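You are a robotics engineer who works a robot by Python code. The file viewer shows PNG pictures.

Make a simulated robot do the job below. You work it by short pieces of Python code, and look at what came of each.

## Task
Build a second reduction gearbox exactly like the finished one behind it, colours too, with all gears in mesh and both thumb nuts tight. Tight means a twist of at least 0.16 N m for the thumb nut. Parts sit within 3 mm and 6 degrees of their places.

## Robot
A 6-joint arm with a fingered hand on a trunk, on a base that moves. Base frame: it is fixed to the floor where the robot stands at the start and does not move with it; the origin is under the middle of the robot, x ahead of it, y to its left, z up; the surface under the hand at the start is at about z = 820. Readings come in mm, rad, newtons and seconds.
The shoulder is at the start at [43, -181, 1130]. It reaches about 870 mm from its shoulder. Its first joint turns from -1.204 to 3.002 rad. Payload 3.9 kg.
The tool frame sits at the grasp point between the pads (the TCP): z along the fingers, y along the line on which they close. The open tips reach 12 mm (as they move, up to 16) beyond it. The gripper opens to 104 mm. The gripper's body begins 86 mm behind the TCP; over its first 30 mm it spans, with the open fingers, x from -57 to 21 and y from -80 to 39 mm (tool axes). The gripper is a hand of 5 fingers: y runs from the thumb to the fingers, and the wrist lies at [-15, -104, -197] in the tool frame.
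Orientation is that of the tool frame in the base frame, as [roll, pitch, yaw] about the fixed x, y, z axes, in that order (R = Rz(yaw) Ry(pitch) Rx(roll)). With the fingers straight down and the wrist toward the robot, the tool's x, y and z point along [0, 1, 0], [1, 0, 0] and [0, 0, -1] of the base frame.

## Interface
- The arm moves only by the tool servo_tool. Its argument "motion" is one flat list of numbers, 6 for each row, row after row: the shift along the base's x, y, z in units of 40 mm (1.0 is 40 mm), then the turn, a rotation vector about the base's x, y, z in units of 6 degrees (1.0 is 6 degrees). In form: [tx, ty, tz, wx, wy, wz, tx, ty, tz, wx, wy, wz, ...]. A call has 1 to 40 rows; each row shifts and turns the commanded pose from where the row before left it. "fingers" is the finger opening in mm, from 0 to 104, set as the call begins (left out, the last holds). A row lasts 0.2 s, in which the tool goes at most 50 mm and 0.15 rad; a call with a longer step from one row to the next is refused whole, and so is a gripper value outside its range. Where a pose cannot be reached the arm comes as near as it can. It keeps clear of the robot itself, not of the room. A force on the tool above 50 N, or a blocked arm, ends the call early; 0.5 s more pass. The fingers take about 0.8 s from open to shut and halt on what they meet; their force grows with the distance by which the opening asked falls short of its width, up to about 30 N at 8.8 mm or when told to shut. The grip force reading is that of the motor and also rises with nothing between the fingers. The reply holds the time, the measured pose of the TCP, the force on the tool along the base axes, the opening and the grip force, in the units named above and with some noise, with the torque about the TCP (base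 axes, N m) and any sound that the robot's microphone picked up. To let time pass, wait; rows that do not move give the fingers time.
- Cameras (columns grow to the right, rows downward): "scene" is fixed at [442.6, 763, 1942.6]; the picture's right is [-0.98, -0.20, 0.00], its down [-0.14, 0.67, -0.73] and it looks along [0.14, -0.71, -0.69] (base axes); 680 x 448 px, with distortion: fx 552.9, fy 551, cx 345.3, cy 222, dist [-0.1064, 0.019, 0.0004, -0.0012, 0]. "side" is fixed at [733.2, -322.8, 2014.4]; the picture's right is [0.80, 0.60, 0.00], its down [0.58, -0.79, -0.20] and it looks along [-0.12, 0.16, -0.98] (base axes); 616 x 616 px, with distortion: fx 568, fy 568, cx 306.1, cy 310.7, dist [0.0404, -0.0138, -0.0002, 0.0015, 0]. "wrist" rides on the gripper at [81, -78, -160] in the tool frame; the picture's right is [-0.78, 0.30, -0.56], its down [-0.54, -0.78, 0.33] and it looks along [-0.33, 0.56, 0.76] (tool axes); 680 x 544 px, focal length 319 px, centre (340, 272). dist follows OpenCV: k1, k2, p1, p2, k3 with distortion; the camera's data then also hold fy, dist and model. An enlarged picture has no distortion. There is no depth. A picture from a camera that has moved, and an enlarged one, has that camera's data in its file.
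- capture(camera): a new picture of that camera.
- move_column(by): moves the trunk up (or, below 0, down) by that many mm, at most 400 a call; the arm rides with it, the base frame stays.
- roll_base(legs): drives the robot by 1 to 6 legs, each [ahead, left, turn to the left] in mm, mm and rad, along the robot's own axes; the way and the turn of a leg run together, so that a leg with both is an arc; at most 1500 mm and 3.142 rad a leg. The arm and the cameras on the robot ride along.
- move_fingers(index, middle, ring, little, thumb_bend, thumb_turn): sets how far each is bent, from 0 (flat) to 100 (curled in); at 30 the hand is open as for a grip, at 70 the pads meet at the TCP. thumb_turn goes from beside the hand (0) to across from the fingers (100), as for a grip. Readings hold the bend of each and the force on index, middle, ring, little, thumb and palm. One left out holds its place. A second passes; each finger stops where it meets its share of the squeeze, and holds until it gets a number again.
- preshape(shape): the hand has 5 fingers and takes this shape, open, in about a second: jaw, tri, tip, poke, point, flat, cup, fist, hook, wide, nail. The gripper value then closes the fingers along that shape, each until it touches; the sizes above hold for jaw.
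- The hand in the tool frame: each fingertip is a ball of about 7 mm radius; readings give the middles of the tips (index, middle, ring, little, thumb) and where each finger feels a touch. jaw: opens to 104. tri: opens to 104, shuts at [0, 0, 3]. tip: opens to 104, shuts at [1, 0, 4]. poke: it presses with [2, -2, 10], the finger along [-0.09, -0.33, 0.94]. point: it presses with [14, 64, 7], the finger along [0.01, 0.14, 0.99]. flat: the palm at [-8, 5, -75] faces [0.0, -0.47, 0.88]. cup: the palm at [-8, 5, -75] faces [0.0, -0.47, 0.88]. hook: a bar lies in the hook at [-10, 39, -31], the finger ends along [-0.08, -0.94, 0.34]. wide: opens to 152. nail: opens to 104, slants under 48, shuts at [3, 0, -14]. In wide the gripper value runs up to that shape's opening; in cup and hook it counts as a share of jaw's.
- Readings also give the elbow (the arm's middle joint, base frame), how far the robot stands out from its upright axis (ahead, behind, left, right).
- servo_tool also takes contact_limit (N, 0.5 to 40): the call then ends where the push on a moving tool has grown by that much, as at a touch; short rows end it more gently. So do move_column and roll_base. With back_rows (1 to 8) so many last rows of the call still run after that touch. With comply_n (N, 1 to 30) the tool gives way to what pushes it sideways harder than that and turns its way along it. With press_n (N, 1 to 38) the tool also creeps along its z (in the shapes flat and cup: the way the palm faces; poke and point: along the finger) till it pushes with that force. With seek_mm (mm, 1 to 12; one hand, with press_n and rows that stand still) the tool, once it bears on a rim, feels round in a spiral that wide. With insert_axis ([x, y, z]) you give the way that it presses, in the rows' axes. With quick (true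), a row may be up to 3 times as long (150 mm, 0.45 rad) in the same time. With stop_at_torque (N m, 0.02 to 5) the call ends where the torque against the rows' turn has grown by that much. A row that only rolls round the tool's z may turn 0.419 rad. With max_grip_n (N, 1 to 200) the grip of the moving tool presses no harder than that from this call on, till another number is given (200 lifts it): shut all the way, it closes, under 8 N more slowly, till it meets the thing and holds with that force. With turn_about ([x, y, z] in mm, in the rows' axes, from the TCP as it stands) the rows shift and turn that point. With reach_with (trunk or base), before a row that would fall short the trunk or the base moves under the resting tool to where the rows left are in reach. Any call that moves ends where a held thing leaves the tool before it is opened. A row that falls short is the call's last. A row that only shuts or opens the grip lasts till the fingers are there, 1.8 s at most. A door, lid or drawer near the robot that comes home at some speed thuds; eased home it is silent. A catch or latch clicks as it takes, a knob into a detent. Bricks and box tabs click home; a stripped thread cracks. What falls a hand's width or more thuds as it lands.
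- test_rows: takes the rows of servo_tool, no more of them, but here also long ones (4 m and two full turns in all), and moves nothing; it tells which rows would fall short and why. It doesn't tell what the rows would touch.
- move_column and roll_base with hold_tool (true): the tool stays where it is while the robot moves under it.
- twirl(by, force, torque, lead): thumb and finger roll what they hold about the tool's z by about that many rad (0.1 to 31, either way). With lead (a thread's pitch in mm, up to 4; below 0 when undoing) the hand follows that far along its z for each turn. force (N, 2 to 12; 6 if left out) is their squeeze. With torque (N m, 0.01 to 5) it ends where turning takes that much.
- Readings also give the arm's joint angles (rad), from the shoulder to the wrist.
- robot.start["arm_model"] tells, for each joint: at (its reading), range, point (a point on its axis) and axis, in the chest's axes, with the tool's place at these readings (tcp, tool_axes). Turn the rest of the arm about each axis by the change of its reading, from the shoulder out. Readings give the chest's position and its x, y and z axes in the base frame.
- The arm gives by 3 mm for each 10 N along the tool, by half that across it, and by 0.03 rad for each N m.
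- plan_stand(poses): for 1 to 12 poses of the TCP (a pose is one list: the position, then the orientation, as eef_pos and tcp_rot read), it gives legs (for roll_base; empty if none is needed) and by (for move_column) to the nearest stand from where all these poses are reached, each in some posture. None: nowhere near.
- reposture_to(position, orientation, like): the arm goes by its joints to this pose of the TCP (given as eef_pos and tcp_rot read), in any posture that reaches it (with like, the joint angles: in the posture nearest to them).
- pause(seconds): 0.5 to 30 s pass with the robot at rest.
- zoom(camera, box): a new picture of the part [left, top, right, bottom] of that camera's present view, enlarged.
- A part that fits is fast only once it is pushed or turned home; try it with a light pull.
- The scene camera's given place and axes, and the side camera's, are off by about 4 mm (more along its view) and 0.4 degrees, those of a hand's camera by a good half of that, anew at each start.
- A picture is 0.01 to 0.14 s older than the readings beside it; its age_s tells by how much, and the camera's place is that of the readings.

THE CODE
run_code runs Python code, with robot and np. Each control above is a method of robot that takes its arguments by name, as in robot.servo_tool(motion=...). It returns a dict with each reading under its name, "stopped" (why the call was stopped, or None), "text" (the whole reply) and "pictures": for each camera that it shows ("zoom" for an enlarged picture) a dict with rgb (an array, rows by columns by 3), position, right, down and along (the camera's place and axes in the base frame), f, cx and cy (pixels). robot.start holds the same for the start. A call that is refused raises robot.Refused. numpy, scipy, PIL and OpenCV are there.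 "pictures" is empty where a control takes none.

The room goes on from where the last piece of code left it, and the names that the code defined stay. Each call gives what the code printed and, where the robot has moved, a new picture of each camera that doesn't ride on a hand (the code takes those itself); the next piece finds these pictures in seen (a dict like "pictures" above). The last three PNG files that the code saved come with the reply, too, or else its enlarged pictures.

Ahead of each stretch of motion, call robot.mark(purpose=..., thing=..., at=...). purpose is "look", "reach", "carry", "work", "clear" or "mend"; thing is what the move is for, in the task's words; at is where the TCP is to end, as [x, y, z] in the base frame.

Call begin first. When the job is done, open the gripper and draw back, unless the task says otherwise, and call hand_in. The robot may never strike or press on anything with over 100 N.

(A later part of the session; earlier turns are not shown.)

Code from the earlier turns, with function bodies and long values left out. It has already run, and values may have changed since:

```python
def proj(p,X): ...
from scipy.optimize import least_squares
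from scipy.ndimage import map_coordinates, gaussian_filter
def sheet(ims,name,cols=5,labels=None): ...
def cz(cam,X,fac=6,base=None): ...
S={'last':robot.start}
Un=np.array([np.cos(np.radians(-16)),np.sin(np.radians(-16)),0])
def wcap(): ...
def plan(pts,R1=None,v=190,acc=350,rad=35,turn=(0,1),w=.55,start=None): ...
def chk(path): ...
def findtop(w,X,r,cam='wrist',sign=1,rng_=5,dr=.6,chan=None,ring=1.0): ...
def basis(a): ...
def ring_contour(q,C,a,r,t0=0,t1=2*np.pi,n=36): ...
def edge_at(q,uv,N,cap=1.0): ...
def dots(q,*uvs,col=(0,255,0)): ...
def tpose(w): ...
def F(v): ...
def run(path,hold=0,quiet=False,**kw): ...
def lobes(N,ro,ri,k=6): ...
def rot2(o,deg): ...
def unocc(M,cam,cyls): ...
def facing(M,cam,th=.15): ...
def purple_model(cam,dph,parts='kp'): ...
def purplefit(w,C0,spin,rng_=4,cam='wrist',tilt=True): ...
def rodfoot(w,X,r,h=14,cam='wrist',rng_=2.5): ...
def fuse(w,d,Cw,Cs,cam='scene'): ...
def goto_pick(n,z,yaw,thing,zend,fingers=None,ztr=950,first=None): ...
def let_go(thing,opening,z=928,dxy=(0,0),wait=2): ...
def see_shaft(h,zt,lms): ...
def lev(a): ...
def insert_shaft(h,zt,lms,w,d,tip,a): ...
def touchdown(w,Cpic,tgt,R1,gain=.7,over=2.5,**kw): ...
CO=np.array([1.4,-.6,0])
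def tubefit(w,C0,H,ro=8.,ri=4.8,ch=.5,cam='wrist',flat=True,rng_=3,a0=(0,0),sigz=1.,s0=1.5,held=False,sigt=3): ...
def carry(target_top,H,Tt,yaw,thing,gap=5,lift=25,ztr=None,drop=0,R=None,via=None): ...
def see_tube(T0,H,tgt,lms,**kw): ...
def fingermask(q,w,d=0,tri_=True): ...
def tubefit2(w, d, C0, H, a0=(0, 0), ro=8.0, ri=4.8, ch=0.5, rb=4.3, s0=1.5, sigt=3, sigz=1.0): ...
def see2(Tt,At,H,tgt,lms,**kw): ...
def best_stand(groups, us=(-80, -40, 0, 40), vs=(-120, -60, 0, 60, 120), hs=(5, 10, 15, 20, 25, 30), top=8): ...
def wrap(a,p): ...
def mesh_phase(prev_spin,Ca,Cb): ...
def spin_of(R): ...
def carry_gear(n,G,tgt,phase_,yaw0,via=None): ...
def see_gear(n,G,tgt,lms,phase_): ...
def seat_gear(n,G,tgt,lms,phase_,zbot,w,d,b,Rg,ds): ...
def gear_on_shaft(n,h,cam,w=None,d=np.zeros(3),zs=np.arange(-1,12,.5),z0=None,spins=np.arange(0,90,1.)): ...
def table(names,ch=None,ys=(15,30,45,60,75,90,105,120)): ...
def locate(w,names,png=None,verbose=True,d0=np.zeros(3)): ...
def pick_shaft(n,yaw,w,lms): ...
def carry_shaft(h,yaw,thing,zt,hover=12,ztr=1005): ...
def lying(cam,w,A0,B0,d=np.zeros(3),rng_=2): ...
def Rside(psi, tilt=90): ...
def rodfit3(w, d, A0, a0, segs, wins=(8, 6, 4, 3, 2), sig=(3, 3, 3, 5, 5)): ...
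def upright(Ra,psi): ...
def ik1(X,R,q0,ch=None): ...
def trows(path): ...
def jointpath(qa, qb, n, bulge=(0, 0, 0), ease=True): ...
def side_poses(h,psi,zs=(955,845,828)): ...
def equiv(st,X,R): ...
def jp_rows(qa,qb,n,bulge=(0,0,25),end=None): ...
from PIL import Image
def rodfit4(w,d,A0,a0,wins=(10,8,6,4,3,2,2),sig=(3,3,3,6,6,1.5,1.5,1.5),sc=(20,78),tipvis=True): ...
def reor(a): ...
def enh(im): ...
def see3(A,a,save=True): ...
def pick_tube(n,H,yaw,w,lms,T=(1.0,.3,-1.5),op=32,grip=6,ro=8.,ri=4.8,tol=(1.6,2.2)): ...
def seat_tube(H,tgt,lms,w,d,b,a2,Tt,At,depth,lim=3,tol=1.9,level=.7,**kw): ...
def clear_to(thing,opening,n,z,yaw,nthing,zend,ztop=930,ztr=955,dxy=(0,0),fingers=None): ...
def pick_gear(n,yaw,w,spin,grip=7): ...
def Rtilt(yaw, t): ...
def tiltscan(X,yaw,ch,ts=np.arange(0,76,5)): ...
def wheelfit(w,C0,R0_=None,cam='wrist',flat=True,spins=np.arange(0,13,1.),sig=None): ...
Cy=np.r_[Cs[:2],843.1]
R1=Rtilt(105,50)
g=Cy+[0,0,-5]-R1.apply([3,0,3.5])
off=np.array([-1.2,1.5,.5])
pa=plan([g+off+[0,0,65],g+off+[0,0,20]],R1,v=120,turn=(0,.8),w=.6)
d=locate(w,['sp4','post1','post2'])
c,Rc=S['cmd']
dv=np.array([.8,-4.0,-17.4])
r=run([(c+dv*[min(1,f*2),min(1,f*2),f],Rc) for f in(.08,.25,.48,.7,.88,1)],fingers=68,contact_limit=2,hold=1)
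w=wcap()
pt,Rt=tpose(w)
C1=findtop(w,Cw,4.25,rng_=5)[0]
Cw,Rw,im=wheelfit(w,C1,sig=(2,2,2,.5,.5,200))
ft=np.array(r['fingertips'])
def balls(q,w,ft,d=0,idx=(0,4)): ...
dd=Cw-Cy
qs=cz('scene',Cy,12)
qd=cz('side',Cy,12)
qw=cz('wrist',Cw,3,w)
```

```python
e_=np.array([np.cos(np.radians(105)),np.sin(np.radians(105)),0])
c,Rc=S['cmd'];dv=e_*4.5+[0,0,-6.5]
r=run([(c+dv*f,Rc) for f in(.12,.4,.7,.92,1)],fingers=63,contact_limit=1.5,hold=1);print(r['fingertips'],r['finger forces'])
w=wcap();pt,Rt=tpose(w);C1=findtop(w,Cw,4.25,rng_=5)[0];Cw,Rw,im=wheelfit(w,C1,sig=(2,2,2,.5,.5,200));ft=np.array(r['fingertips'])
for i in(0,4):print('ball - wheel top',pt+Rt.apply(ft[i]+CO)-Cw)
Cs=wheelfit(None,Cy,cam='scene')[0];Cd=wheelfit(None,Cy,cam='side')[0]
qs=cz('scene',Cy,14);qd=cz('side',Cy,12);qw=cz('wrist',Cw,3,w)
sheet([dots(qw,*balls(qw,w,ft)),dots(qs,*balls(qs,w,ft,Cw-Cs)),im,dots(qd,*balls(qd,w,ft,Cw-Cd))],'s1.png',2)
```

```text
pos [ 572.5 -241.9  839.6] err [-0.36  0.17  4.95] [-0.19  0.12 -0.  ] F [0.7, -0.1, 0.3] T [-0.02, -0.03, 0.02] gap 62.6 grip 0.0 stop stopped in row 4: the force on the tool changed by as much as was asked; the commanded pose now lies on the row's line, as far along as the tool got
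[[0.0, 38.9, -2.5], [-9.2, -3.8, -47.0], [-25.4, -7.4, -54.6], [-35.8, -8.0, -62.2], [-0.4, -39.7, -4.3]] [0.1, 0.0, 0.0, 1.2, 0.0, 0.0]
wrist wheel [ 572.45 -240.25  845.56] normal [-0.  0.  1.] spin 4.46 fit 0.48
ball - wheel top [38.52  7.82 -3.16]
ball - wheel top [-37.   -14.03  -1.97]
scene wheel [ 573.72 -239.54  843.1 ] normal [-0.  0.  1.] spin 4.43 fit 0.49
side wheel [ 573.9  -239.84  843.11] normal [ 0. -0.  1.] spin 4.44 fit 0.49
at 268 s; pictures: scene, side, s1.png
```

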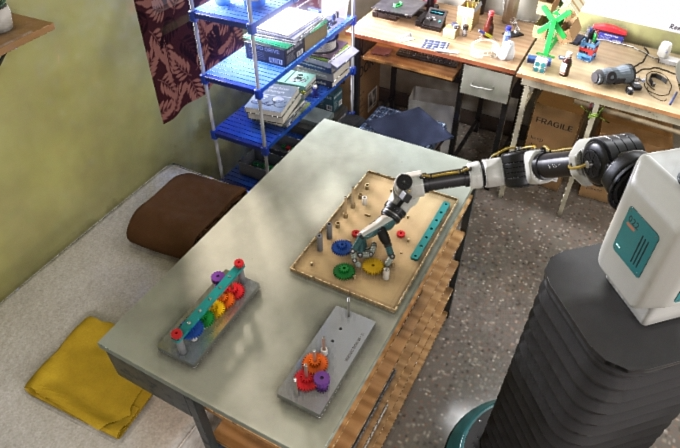

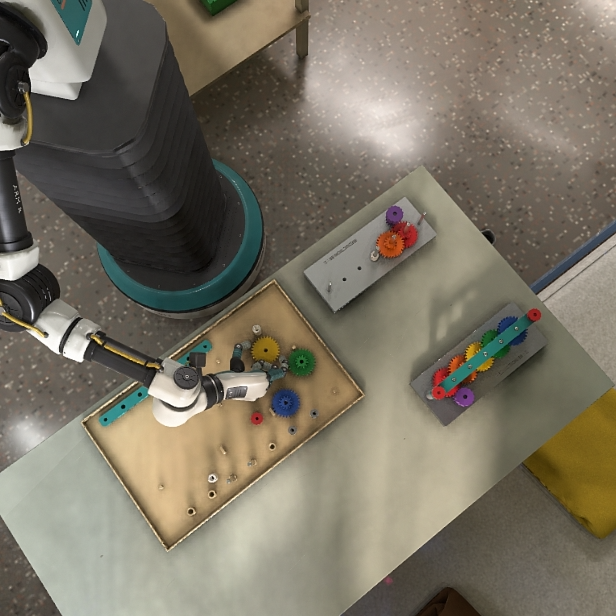

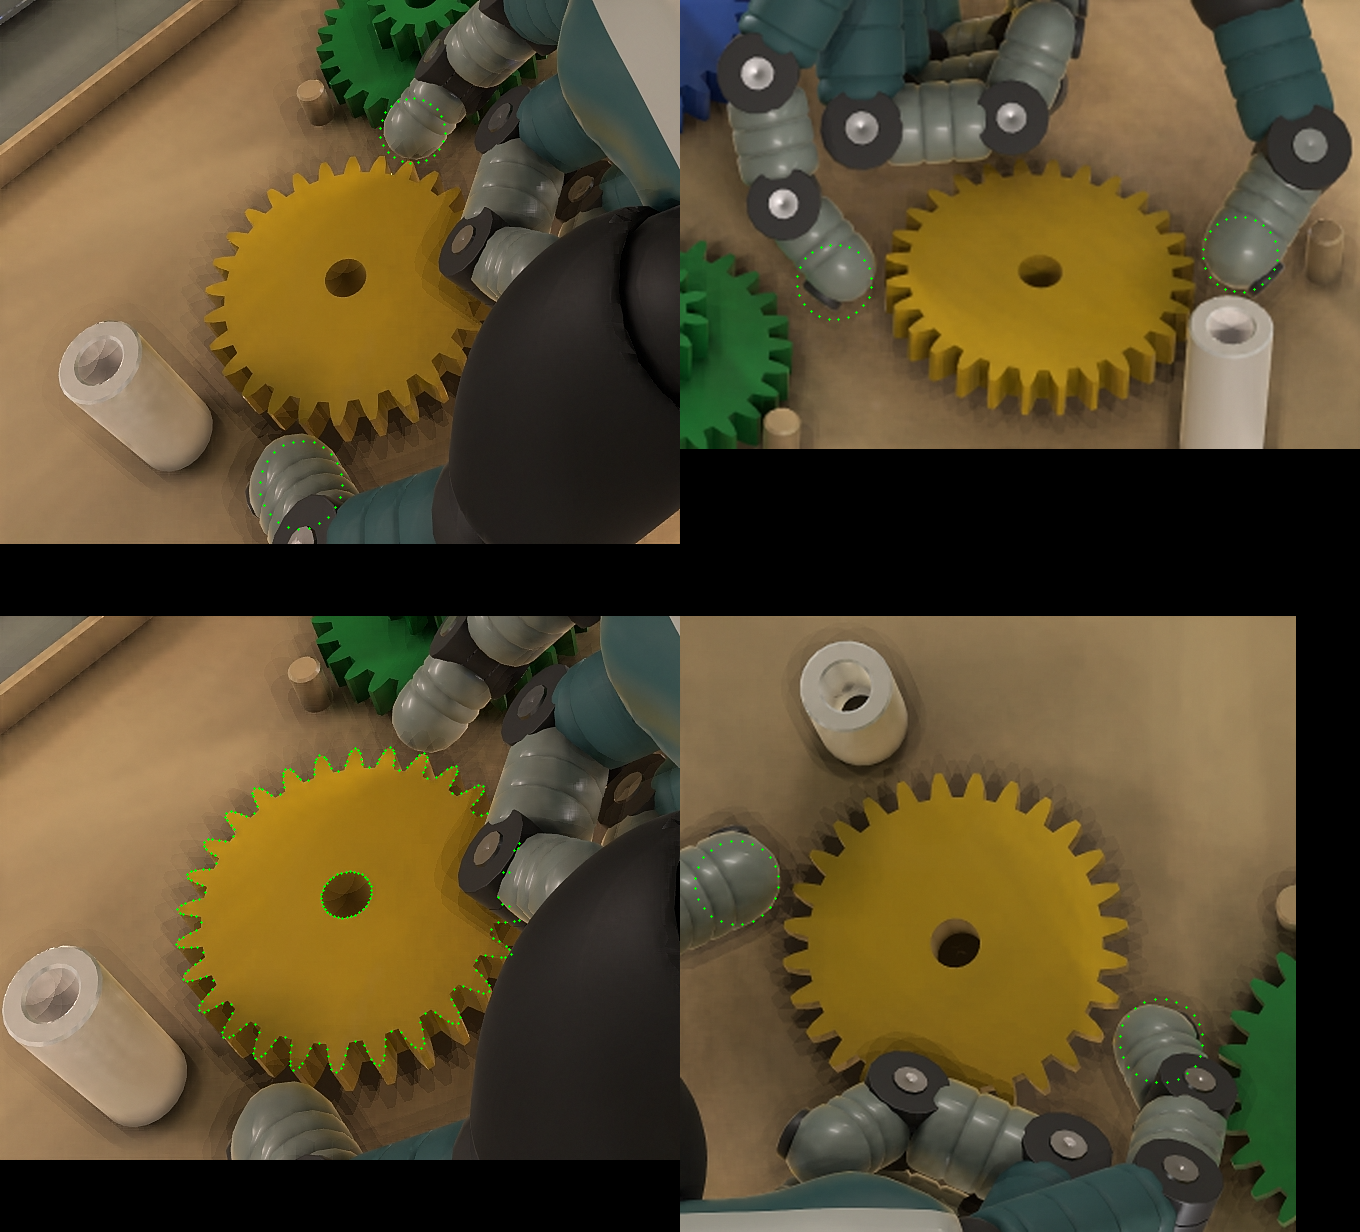

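```python
def tri2(qa,ua,qb,ub,X0):
    return least_squares(lambda X:np.r_[proj(qa,X)-ua,proj(qb,X)-ub],X0)
def ballfit(Q,X0,r0,away):
    # fit the free half of a fingertip in several views; away: direction of the finger's root
    def f(q,x):
        X=X0+x[:3];v=X-q['position'];v/=np.linalg.norm(v);a,e1,e2=basis(v);t0=np.arctan2(-away@e2,-away@e1);return ring_contour(q,X,v,r0+x[3],t0-1.5,t0+1.5,n=24)
    x=np.zeros(4)
    for wn in(14,10,6,4,3):
        T_=[]
        for q in Q:
            uv,N=f(q,x);s=np.arange(-wn,wn+.1,.5);g=gaussian_filter(edge_at(q,uv[:,None]+s[None,:,None]*N[:,None],N[:,None]),(0,1.5));T_.append((q,uv+s[g.argmax(1)][:,None]*N,N))
        x=least_squares(lambda y:np.concatenate([((f(q,y)[0]-tg)*N).sum(1) for q,tg,N in T_]+[y/[3,3,3,.2]]),x,loss='cauchy',f_scale=2).x
    return X0+x[:3],r0+x[3],[f(q,x)[0] for q in Q]
for nm,ua,ub in(('index',(843-680,270),(1150-680,1040-616)),('thumb',(1238-680,252),(738-680,877-616))):
    s_=tri2(qs,np.array(ua),qd,np.array(ub),Cy);print(nm,s_.x-(Cs+Cd)/2,s_.fun)
print(ft[:,:],S['last'].get('touch'))
```

```text
index [37.14  6.46 -1.16] [-0.53  0.05 -0.44 -0.18]
thumb [-36.93 -13.33  -0.74] [ 0.99 -0.14  0.83  0.36]
[[  0.   38.9  -2.5]
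 [ -9.2  -3.8 -47. ]
 [-25.4  -7.4 -54.6]
 [-35.8  -8.  -62.2]
 [ -0.4 -39.7  -4.3]] [None, None, None, [-38.3, 1.8, -40.5], None]
at 268 s; pictures: none, as the robot has not moved
```

```python
Cy=(Cs+Cd)/2
c,Rc=S['cmd'];mid_now=Cy+np.array([.1,-3.4,-.95]);tcp_true=mid_now-Rc.apply([-.2,-.4,-3.4]);offc=c-tcp_true;print('cmd-true',offc)
R1=Rtilt(123,45);g=Cy+[0,0,-3.5]-R1.apply([0,-.6,-7.5])+offc;print(g-c)
n=7;path=[]
for k in range(1,n+1):
    t=k/n;s=t-np.sin(2*np.pi*t)/(2*np.pi)*.8;s1=min(1,s*1.25);path.append((np.r_[c[:2]+(g-c)[:2]*s1,c[2]+(g-c)[2]*max(0,(s-.45)/.55)+1.5*np.sin(np.pi*min(1,s*1.6))],Rtilt(105+18*s1,50-5*min(1,s*2))))
assert chk(path)
r=run(path,fingers=66,contact_limit=1.5,hold=1);print(r['fingertips'],r['finger forces'],r.get('touch'))
w=wcap();pt,Rt=tpose(w);C1=findtop(w,Cw,4.25,rng_=5)[0];Cw,Rw,im=wheelfit(w,C1,sig=(2,2,2,.5,.5,200));ft=np.array(r['fingertips'])
for i in(0,4):print('ball - wheel top',pt+Rt.apply(ft[i]+CO)-Cw)
print('at closing',pt+Rt.apply(np.array([0,-.6,-7.5])+CO)-Cw)
qs=cz('scene',Cy,14);qd=cz('side',Cy,12);qw=cz('wrist',Cw,3,w)
sheet([dots(qw,*balls(qw,w,ft)),dots(qs,*balls(qs,w,ft,Cw-Cs)),im,dots(qd,*balls(qd,w,ft,Cw-Cd))],'s1.png',2)
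```

```text
cmd-true [-1.09 -1.56 -0.53]
[-2.16  5.43 -5.82]
err 0.000 sm 0.18 mg 0.74 dq 0.13 elz 1082 q [ 0.3   0.78  0.97  1.74 -1.26 -0.52]
pos [ 571.  -236.6  833.9] err [ 0.66 -0.13  0.12] [-0.19  0.05 -0.3 ] F [0.0, 0.2, -0.1] T [-0.02, -0.01, -0.01] gap 65.2 grip 0.1 stop None
[[0.5, 39.3, 0.5], [-9.2, -3.8, -47.0], [-25.4, -7.4, -54.6], [-35.8, -8.0, -62.2], [0.3, -41.1, -1.1]] [0.0, 0.3, 0.0, 0.0, 0.1, 0.0] None
wrist wheel [ 574.06 -240.69  846.27] normal [ 0.13 -0.09  0.99] spin 11.04 fit 0.47
ball - wheel top [ 27.89  25.57 -12.48]
ball - wheel top [-39.11 -18.89 -11.28]
at closing [-2.45 -1.01 -7.07]
at 270 s; pictures: scene, side, s1.png
```

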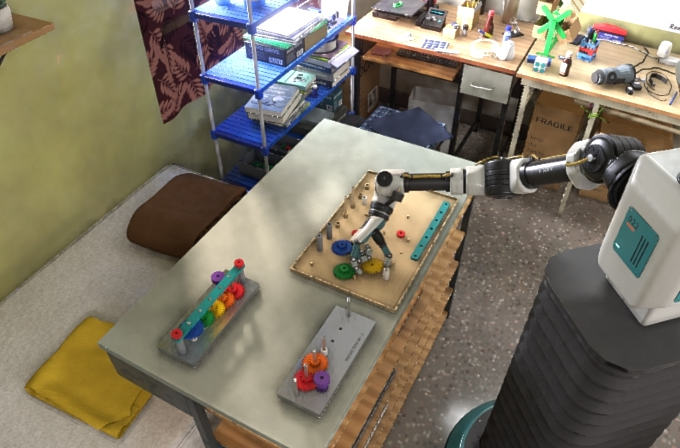

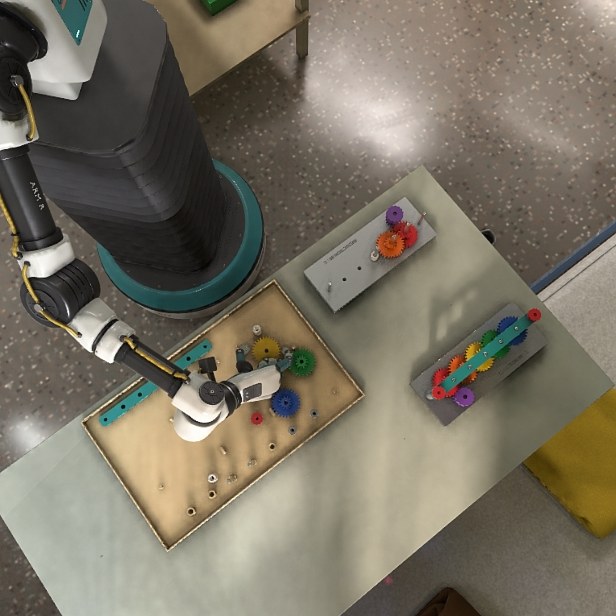

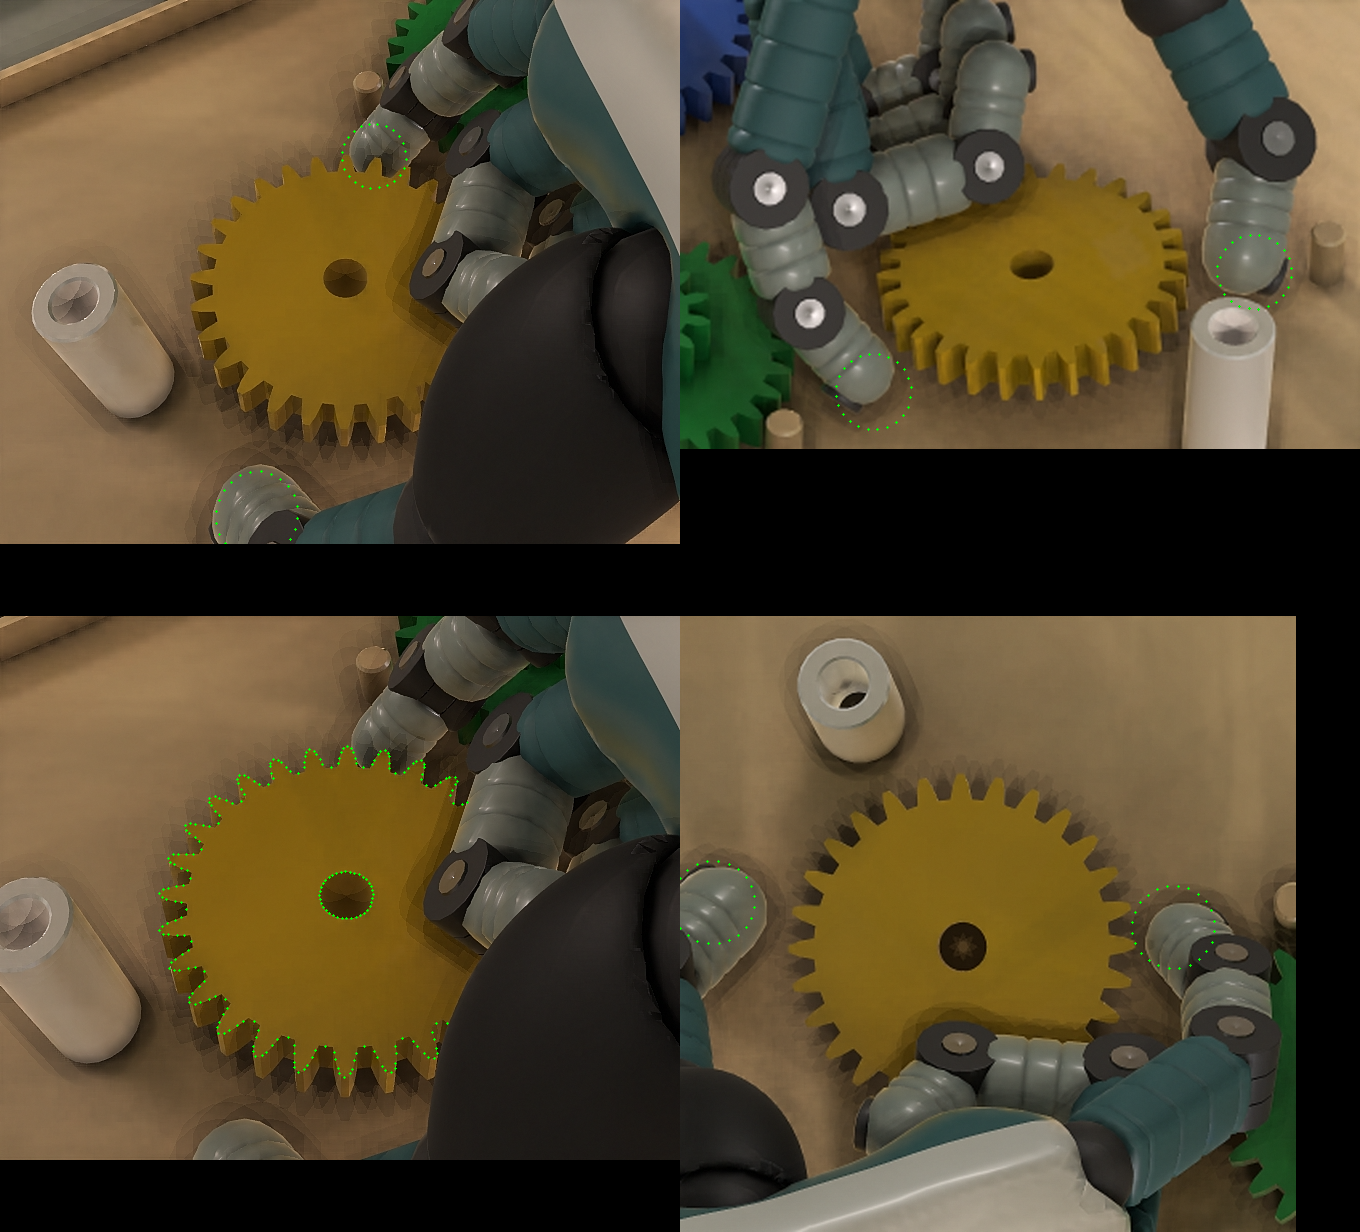

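```python
c,Rc=S['cmd'];yv=Rc.apply([0,1.,0]);R1=Rtilt(123,43);bz=np.array([0,-.6,-7.5])
g=c+Rc.apply(bz)-R1.apply(bz)+yv*1.8+[0,0,.7]
r=run([((c+g)/2,Rtilt(123,44)),(g,R1)],hold=2);print(r['fingertips'],r['finger forces'],r.get('touch'))
w=wcap();pt,Rt=tpose(w);C1=findtop(w,Cw,4.25,rng_=5)[0];Cw,Rw,im=wheelfit(w,C1,sig=(2,2,2,3,3,200));ft=np.array(r['fingertips'])
print('at closing',pt+Rt.apply(bz+CO)-Cw)
Cs=wheelfit(None,Cy,cam='scene',flat=False)[0];Cd=wheelfit(None,Cy,cam='side',flat=False)[0]
qs=cz('scene',Cy,14);qd=cz('side',Cy,12);qw=cz('wrist',Cw,3,w)
sheet([dots(qw,*balls(qw,w,ft)),dots(qs,*balls(qs,w,ft,Cw-Cy)),im,dots(qd,*balls(qd,w,ft,Cw-Cy))],'s1.png',2)
```

```text
pos [ 571.8 -236.8  832.9] err [-0.15 -1.15 -1.4 ] [-0.06  0.04 -0.38] F [0.18, 0.22, 0.29] T [-0.02, -0.03, 0.03] gap 65.2 grip 0.0 stop None
[[0.5, 39.3, 0.5], [-9.2, -3.8, -47.0], [-25.4, -7.4, -54.6], [-35.8, -8.0, -62.2], [0.3, -41.1, -1.1]] [0.1, 0.3, 0.0, 0.0, 0.0, 0.1] None
wrist wheel [ 573.23 -241.63  846.41] normal [ 0.07 -0.03  1.  ] spin 12.38 fit 0.46
at closing [-0.   -0.83 -5.93]
scene wheel [ 574.21 -235.5   847.21] normal [ 0.06 -0.02  1.  ] spin 12.43 fit 0.49
side wheel [ 575.86 -239.4   851.59] normal [ 0.06 -0.02  1.  ] spin 12.41 fit 0.5
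at 271 s; pictures: scene, side, s1.png
```

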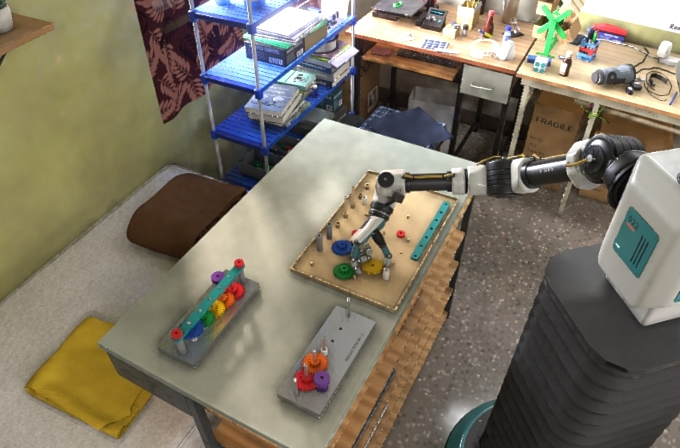

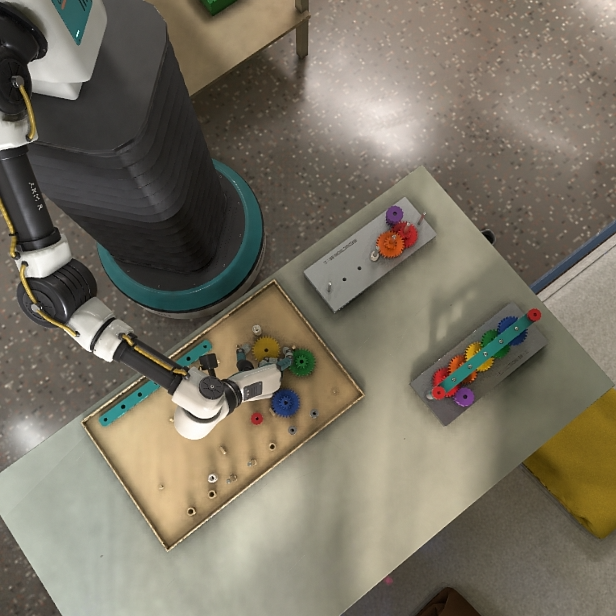

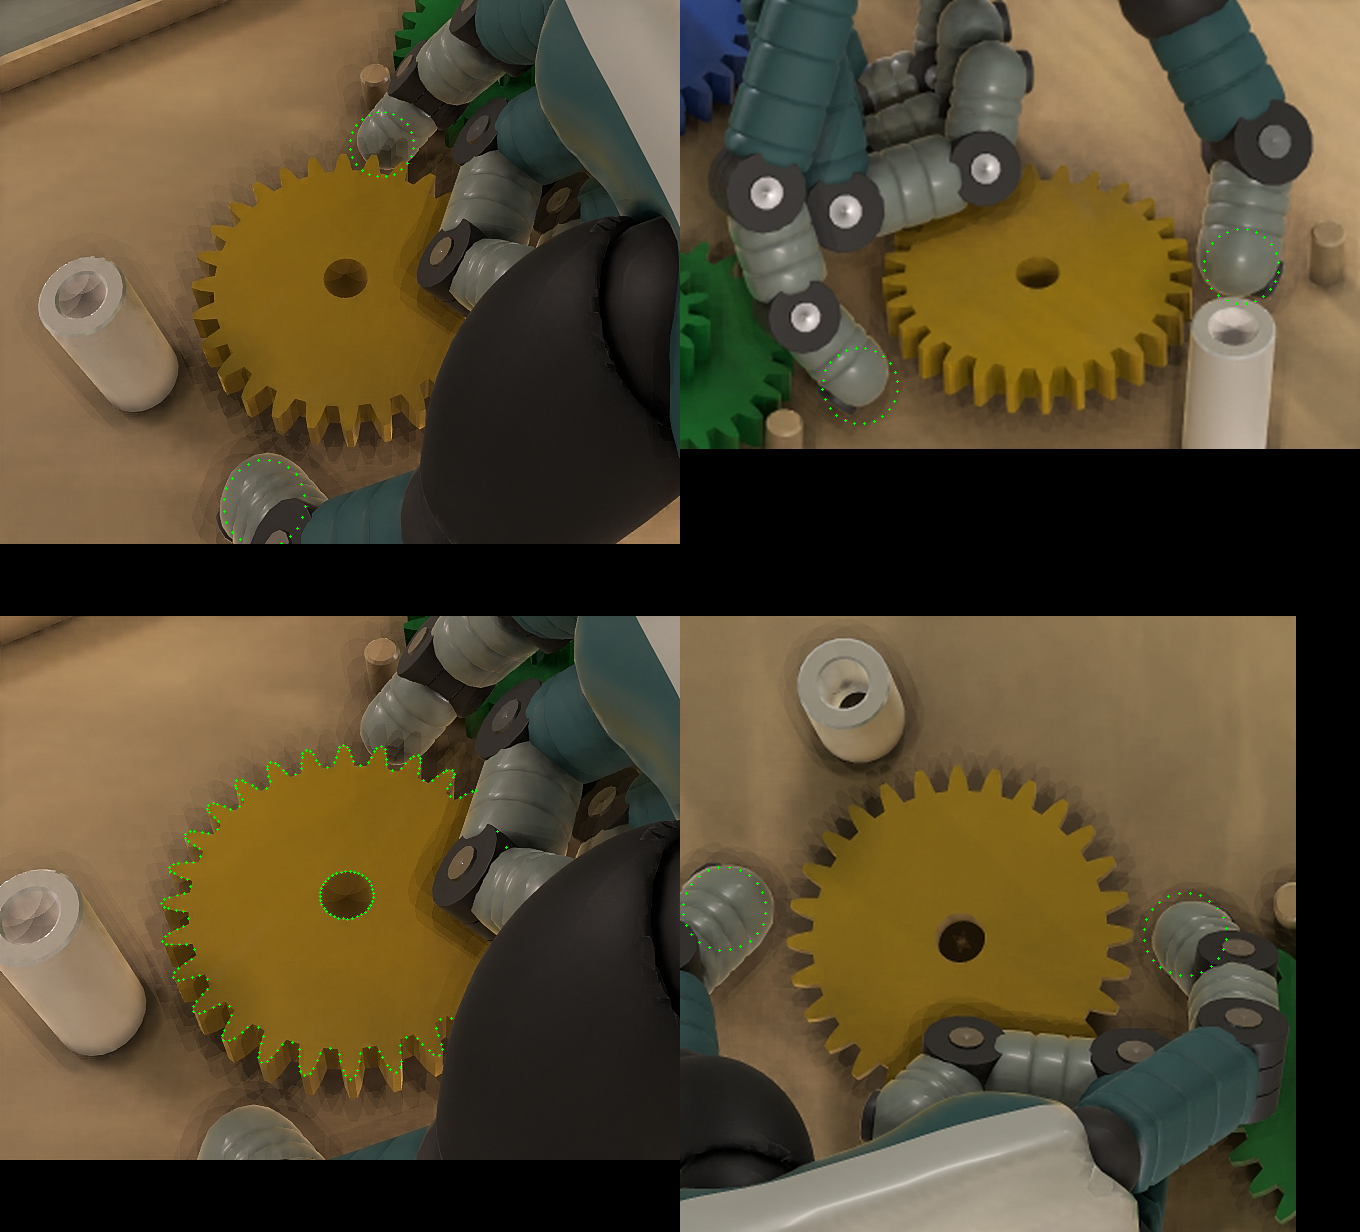

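```python
r=run([],hold=4,fingers=0,max_grip_n=5);print(r['fingertips'],r['finger forces'],r.get('touch'))
def wheel_in_hand(Wt=None):
    w=wcap();pt,Rt=tpose(w)
    if Wt is None:C0,R_=findtop(w,Cw,4.25,rng_=5)[0],Rw
    else:C0,R_=pt+Rt.apply(Wt[0]),Rt*Wt[1]
    C_,R_,im=wheelfit(w,C0,R_,sig=(2,2,2,3,3,200),spins=np.arange(-6,7,1.));Wt=(Rt.inv().apply(C_-pt),Rt.inv()*R_)
    r=S['last'];ft=np.array(r['fingertips']);print('face centre in tool',Wt[0],'normal in tool',Wt[1].apply([0,0,1.]))
    for i in(0,4):print(' ball in gear',Wt[1].inv().apply(ft[i]+CO-Wt[0]),'touch',None if not r.get('touch') or r['touch'][i] is None else Wt[1].inv().apply(np.array(r['touch'][i])+CO-Wt[0]))
    return Wt,im,w
Wt,im,w=wheel_in_hand();sheet([im,cz('scene',Cy,14)['rgb']],'s1.png',2)
```

```text
pos [ 571.7 -236.7  832.9] err [-0.25 -1.05 -1.4 ] [-0.08  0.18 -0.32] F [0.34, 0.2, 0.12] T [0.0, -0.02, 0.02] gap 55.0 grip 5.1 stop None
[[0.4, 34.2, -8.1], [-9.1, -3.3, -55.1], [-25.6, -7.7, -64.0], [-35.7, -6.8, -68.5], [0.2, -36.2, -9.5]] [4.7, 0.1, 0.0, 0.0, 4.6, 0.0] [[1.5, 28.7, -9.2], None, None, None, [0.7, -29.8, -7.7]]
wrist wheel [ 574.15 -244.86  849.01] normal [ 0.1  -0.15  0.98] spin 0.67 fit 0.47
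face centre in tool [  5.44  -1.69 -15.5 ] normal in tool [ 0.54  0.01 -0.84]
 ball in gear [33.02 12.61 -8.01] touch [27.72 11.1  -6.52]
 ball in gear [-33.09 -11.63  -7.31] touch [-27.5   -8.19  -8.52]
at 273 s; pictures: scene, side, s1.png
```

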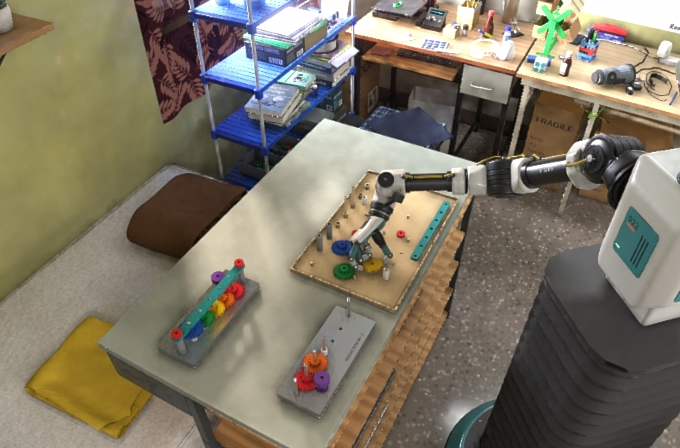

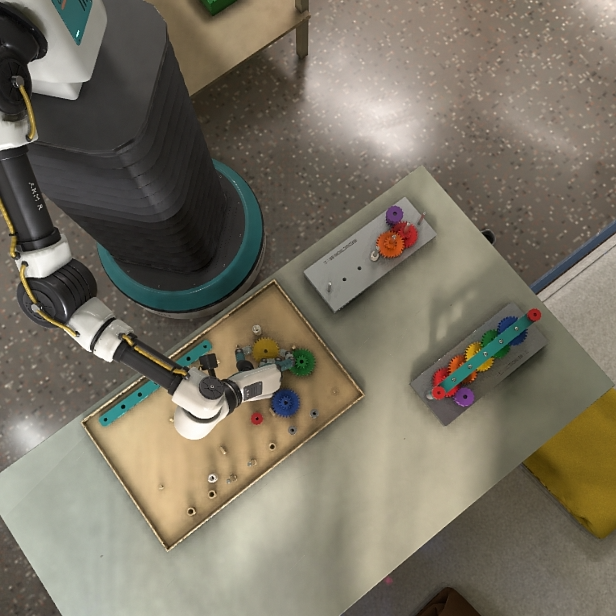

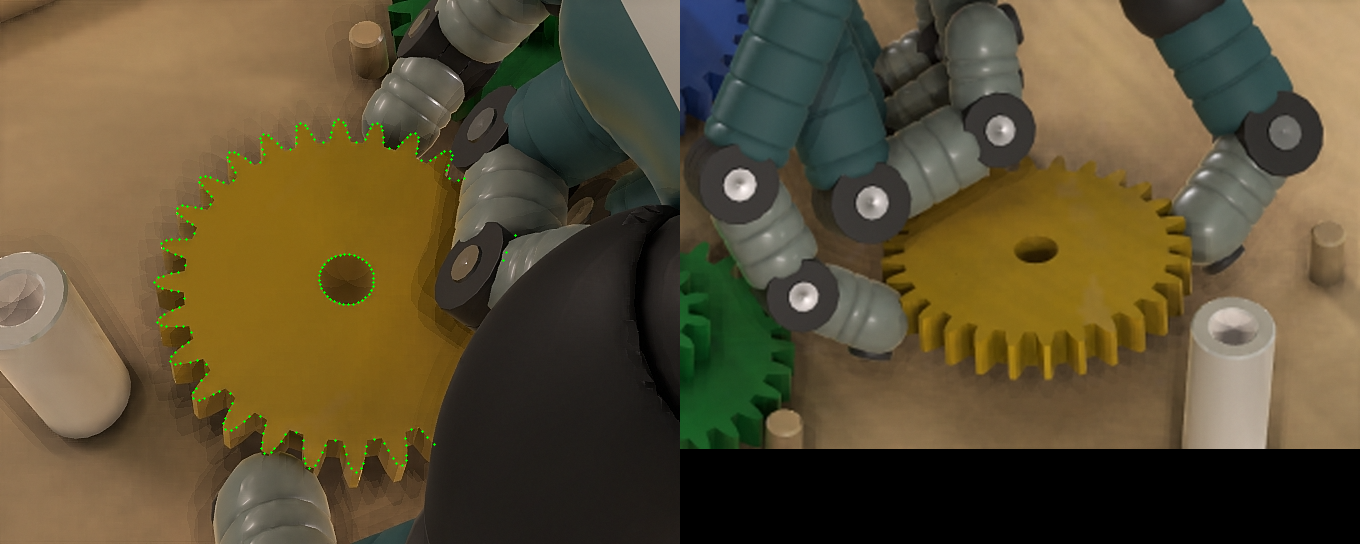

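```python
c,Rc=S['cmd'];Gc=np.array([3.,-1.2,-12.])   # middle of the wheel in the tool
c0=c+Rc.apply(Gc);c1=np.array([572,-343,874.])
def tiltpath(ca,cb,ya,yb,ta,tb,n,lead=0,ease=(1,1)):
    out=[]
    for k in range(1,n+1):
        t=k/n;s=t-np.sin(2*np.pi*t)/(2*np.pi)*.8;s2=max(0,(s-lead)/(1-lead))
        R=Rtilt(ya+(yb-ya)*s2,ta+(tb-ta)*s2+1e-6);X=np.r_[ca[:2]+(cb-ca)[:2]*s2,ca[2]+(cb-ca)[2]*(1-(1-s)**3 if lead else s)];out.append((X-R.apply(Gc),R))
    return out
path=tiltpath(c0,c1,123,126,43,-10,16,lead=.15);assert chk(path)
robot.mark(purpose='mend',thing='yellow gear',at=F(path[-1][0]))
r=run(path,hold=1);print(r['fingertips'],r['finger forces'],r.get('touch'))
Wt,im,w=wheel_in_hand(Wt);sheet([im,cz('scene',c1,10)['rgb']],'s1.png',2)
```

```text
err 0.000 sm 0.17 mg 0.78 dq 0.12 elz 1081 q [-0.38  1.12  1.74  0.85 -0.62  0.04]
pos [ 575.5 -346.3  863.6] err [-0.43  0.07  0.9 ] [ 0.16 -0.27 -0.29] F [-0.7, -0.6, 0.1] T [0.0, -0.03, -0.01] gap 55.0 grip 5.0 stop None
[[0.4, 34.2, -8.1], [-8.9, -3.1, -57.1], [-25.1, -4.6, -63.8], [-37.3, -5.9, -69.1], [0.2, -36.2, -9.5]] [4.6, 0.1, 0.0, 0.1, 4.5, 0.0] [[1.2, 29.9, -8.7], None, None, None, [0.6, -29.9, -7.4]]
wrist wheel [ 569.33 -341.6   876.09] normal [-0.39  0.55  0.74] spin 7.78 fit 0.03
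face centre in tool [  5.34  -1.67 -15.34] normal in tool [ 0.54  0.01 -0.84]
 ball in gear [33.01 12.63 -7.74] touch [28.83 11.53 -6.84]
 ball in gear [-33.05 -11.74  -7.2 ] touch [-27.59  -8.25  -8.71]
at 277 s; pictures: scene, side, s1.png
```

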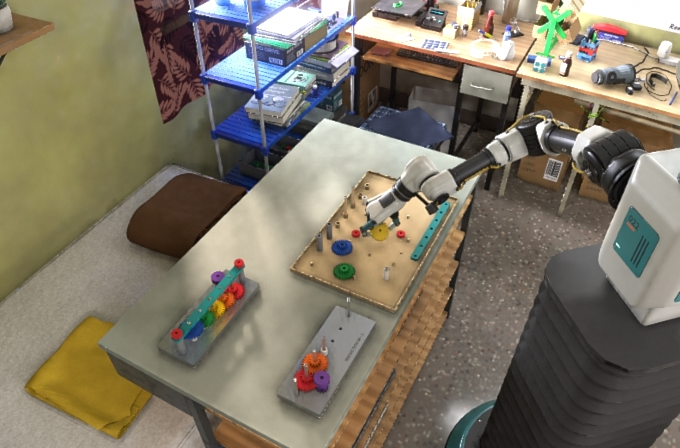

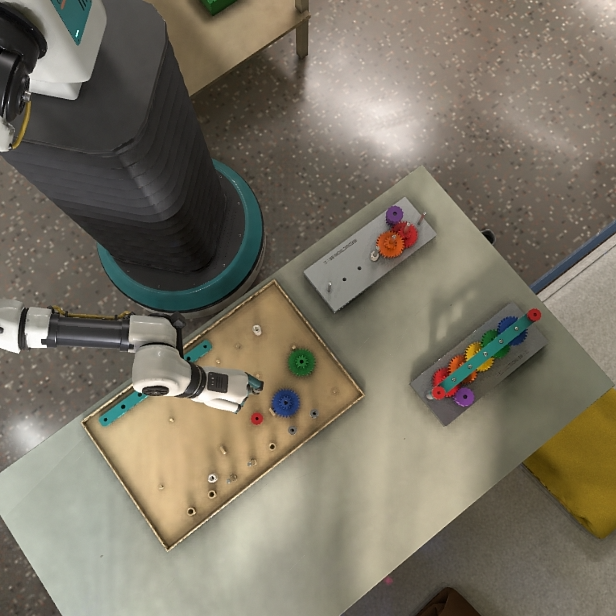

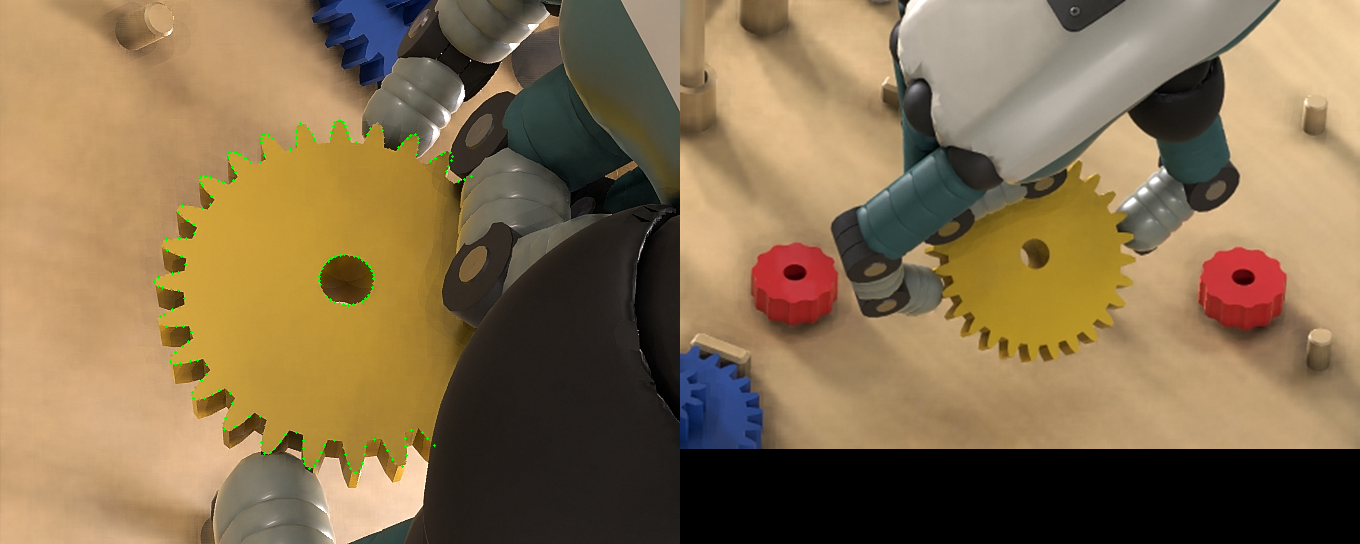

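```python
c,Rc=S['cmd'];c0=c+Rc.apply(Gc);c1=np.array([562,-341,872.])
path=tiltpath(c0,c1,126,128,-10,-75,15);assert chk(path);t=trows(path+[(path[-1][0]-[0,0,22],path[-1][1])]);print(t[:40]);assert t.startswith('every')
robot.mark(purpose='mend',thing='yellow gear',at=F(path[-1][0]-[0,0,17]))
r=run(path,hold=1);print(r['finger forces'])
Wt,im,w=wheel_in_hand(Wt);pt,Rt=tpose(w);cam=np.array(w['position']);print('camera u',cam@Un,cam)
sheet([im,cz('scene',c1+[-60,60,0],4)['rgb'],cz('side',c1+[-60,60,0],4)['rgb'],w['rgb']],'s1.png',2)
```

```text
err 0.000 sm 0.17 mg 0.71 dq 0.23 elz 1018 q [-0.32  0.52  1.51 -1.2  -0.65  0.52]
every row is in reach
fingertips at the 
pos [ 570.  -350.8  871.1] err [-0.56 -0.79 -0.69] [ 0.19 -0.24 -0.01] F [-0.9, -0.5, -0.6] T [0.0, 0.04, 0.0] gap 55.2 grip 5.1 stop None
[4.8, 0.0, 0.0, 0.0, 4.5, 0.0]
wrist wheel [ 559.69 -340.66  870.82] normal [-0.58  0.76 -0.3 ] spin 5.09 fit 0.44
face centre in tool [  5.34  -1.68 -15.13] normal in tool [ 0.54  0.01 -0.84]
 ball in gear [32.66 10.97 -7.28] touch [28.45 10.81 -6.14]
 ball in gear [-32.99 -11.88  -7.06] touch [-28.52  -8.91  -7.73]
camera u 458.217991804568 [ 401.7 -261.5  834.6]
at 281 s; pictures: scene, side, s1.png
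```

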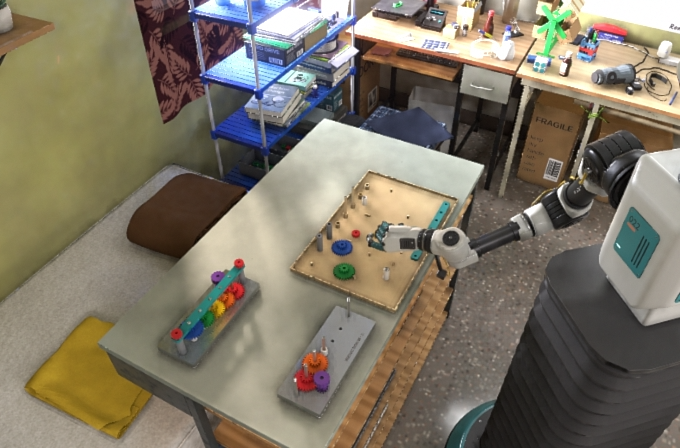

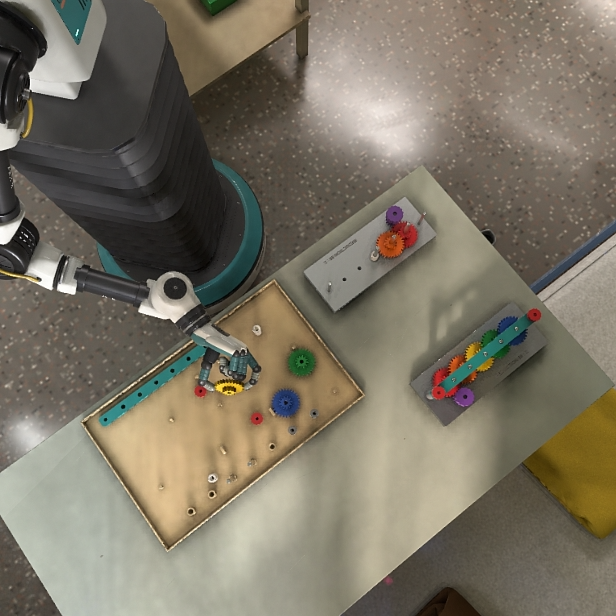

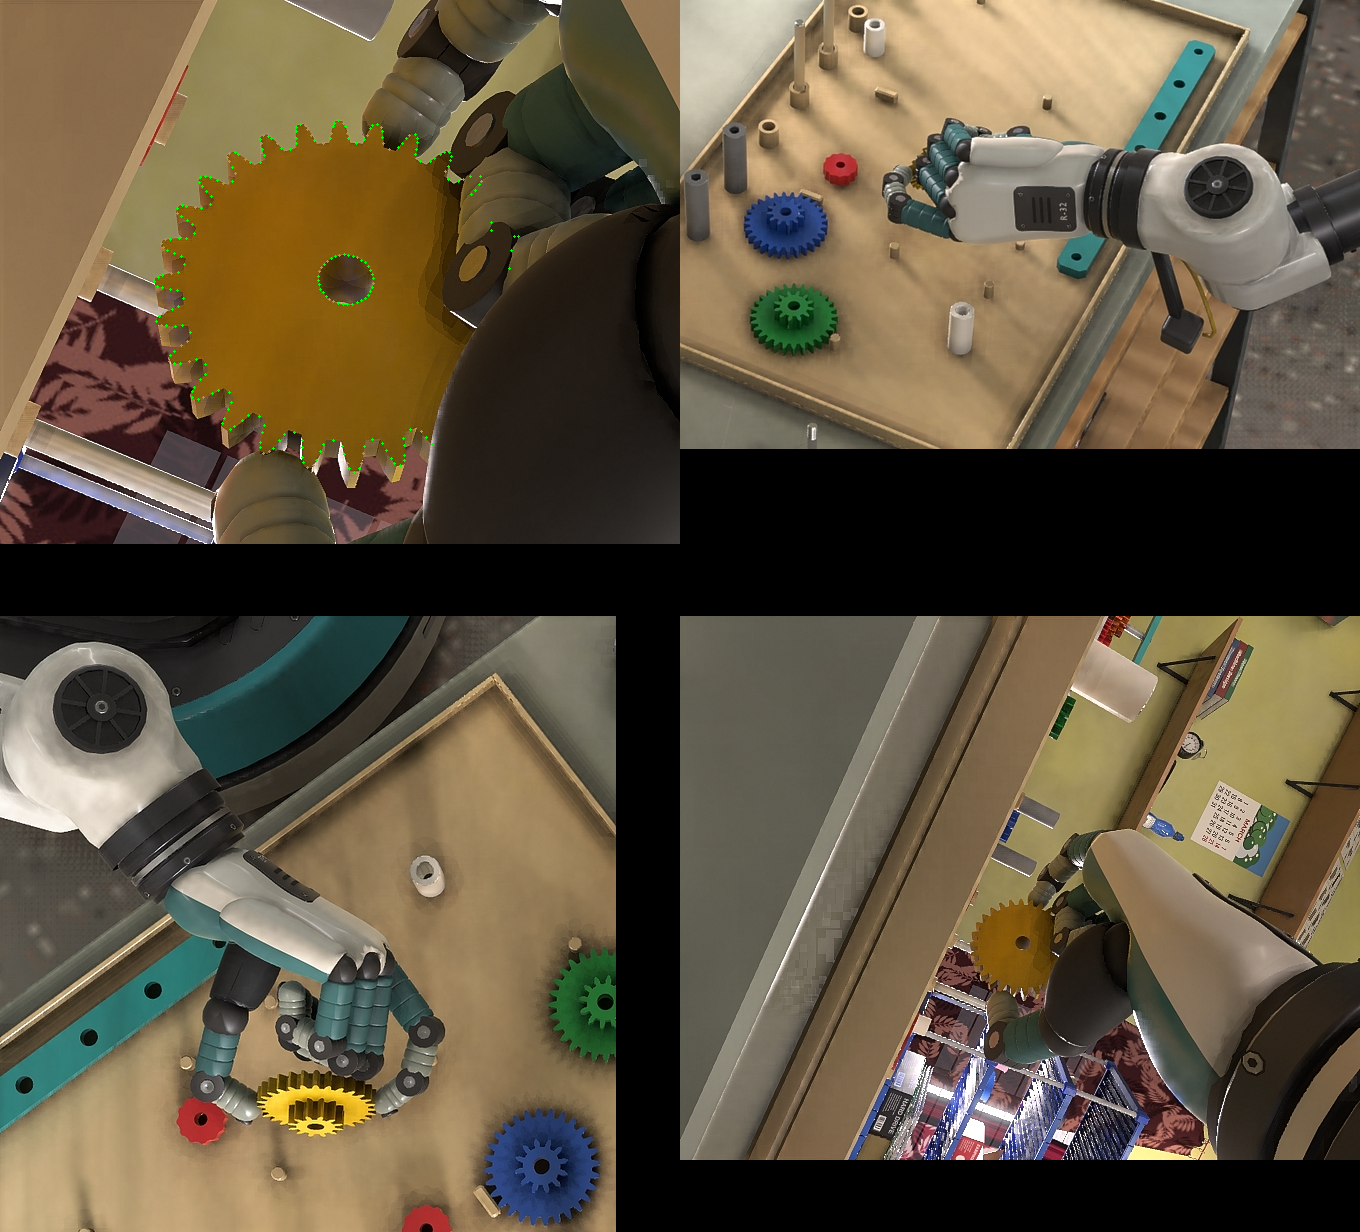

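```python
c,Rc=S['cmd'];e_=np.array([np.cos(np.radians(128)),np.sin(np.radians(128)),0])
r=run([(c-[0,0,z],Rc) for z in(1,4,8,11.5,14,16,18,20,21.5)],contact_limit=1.5);print(r['finger forces'],r.get('touch'))
sheet([cz('scene',c1+[-30,30,-10],6)['rgb'],cz('side',c1+[-30,30,-10],6)['rgb']],'s1.png',2)
```

```text
pos [ 571.7 -351.8  851.3] err [ 1.14 -1.79  1.01] [ 0.19 -0.24 -0.01] F [-0.5, -0.1, 0.5] T [0.01, 0.0, 0.01] gap 55.2 grip 5.4 stop stopped in row 9: the force on the tool changed by as much as was asked; the commanded pose now lies on the row's line, as far along as the tool got
[4.7, 0.1, 0.1, 0.0, 4.5, 0.1] [[0.9, 29.0, -9.2], None, None, None, [0.8, -30.1, -7.0]]
at 283 s; pictures: scene, side, s1.png
```

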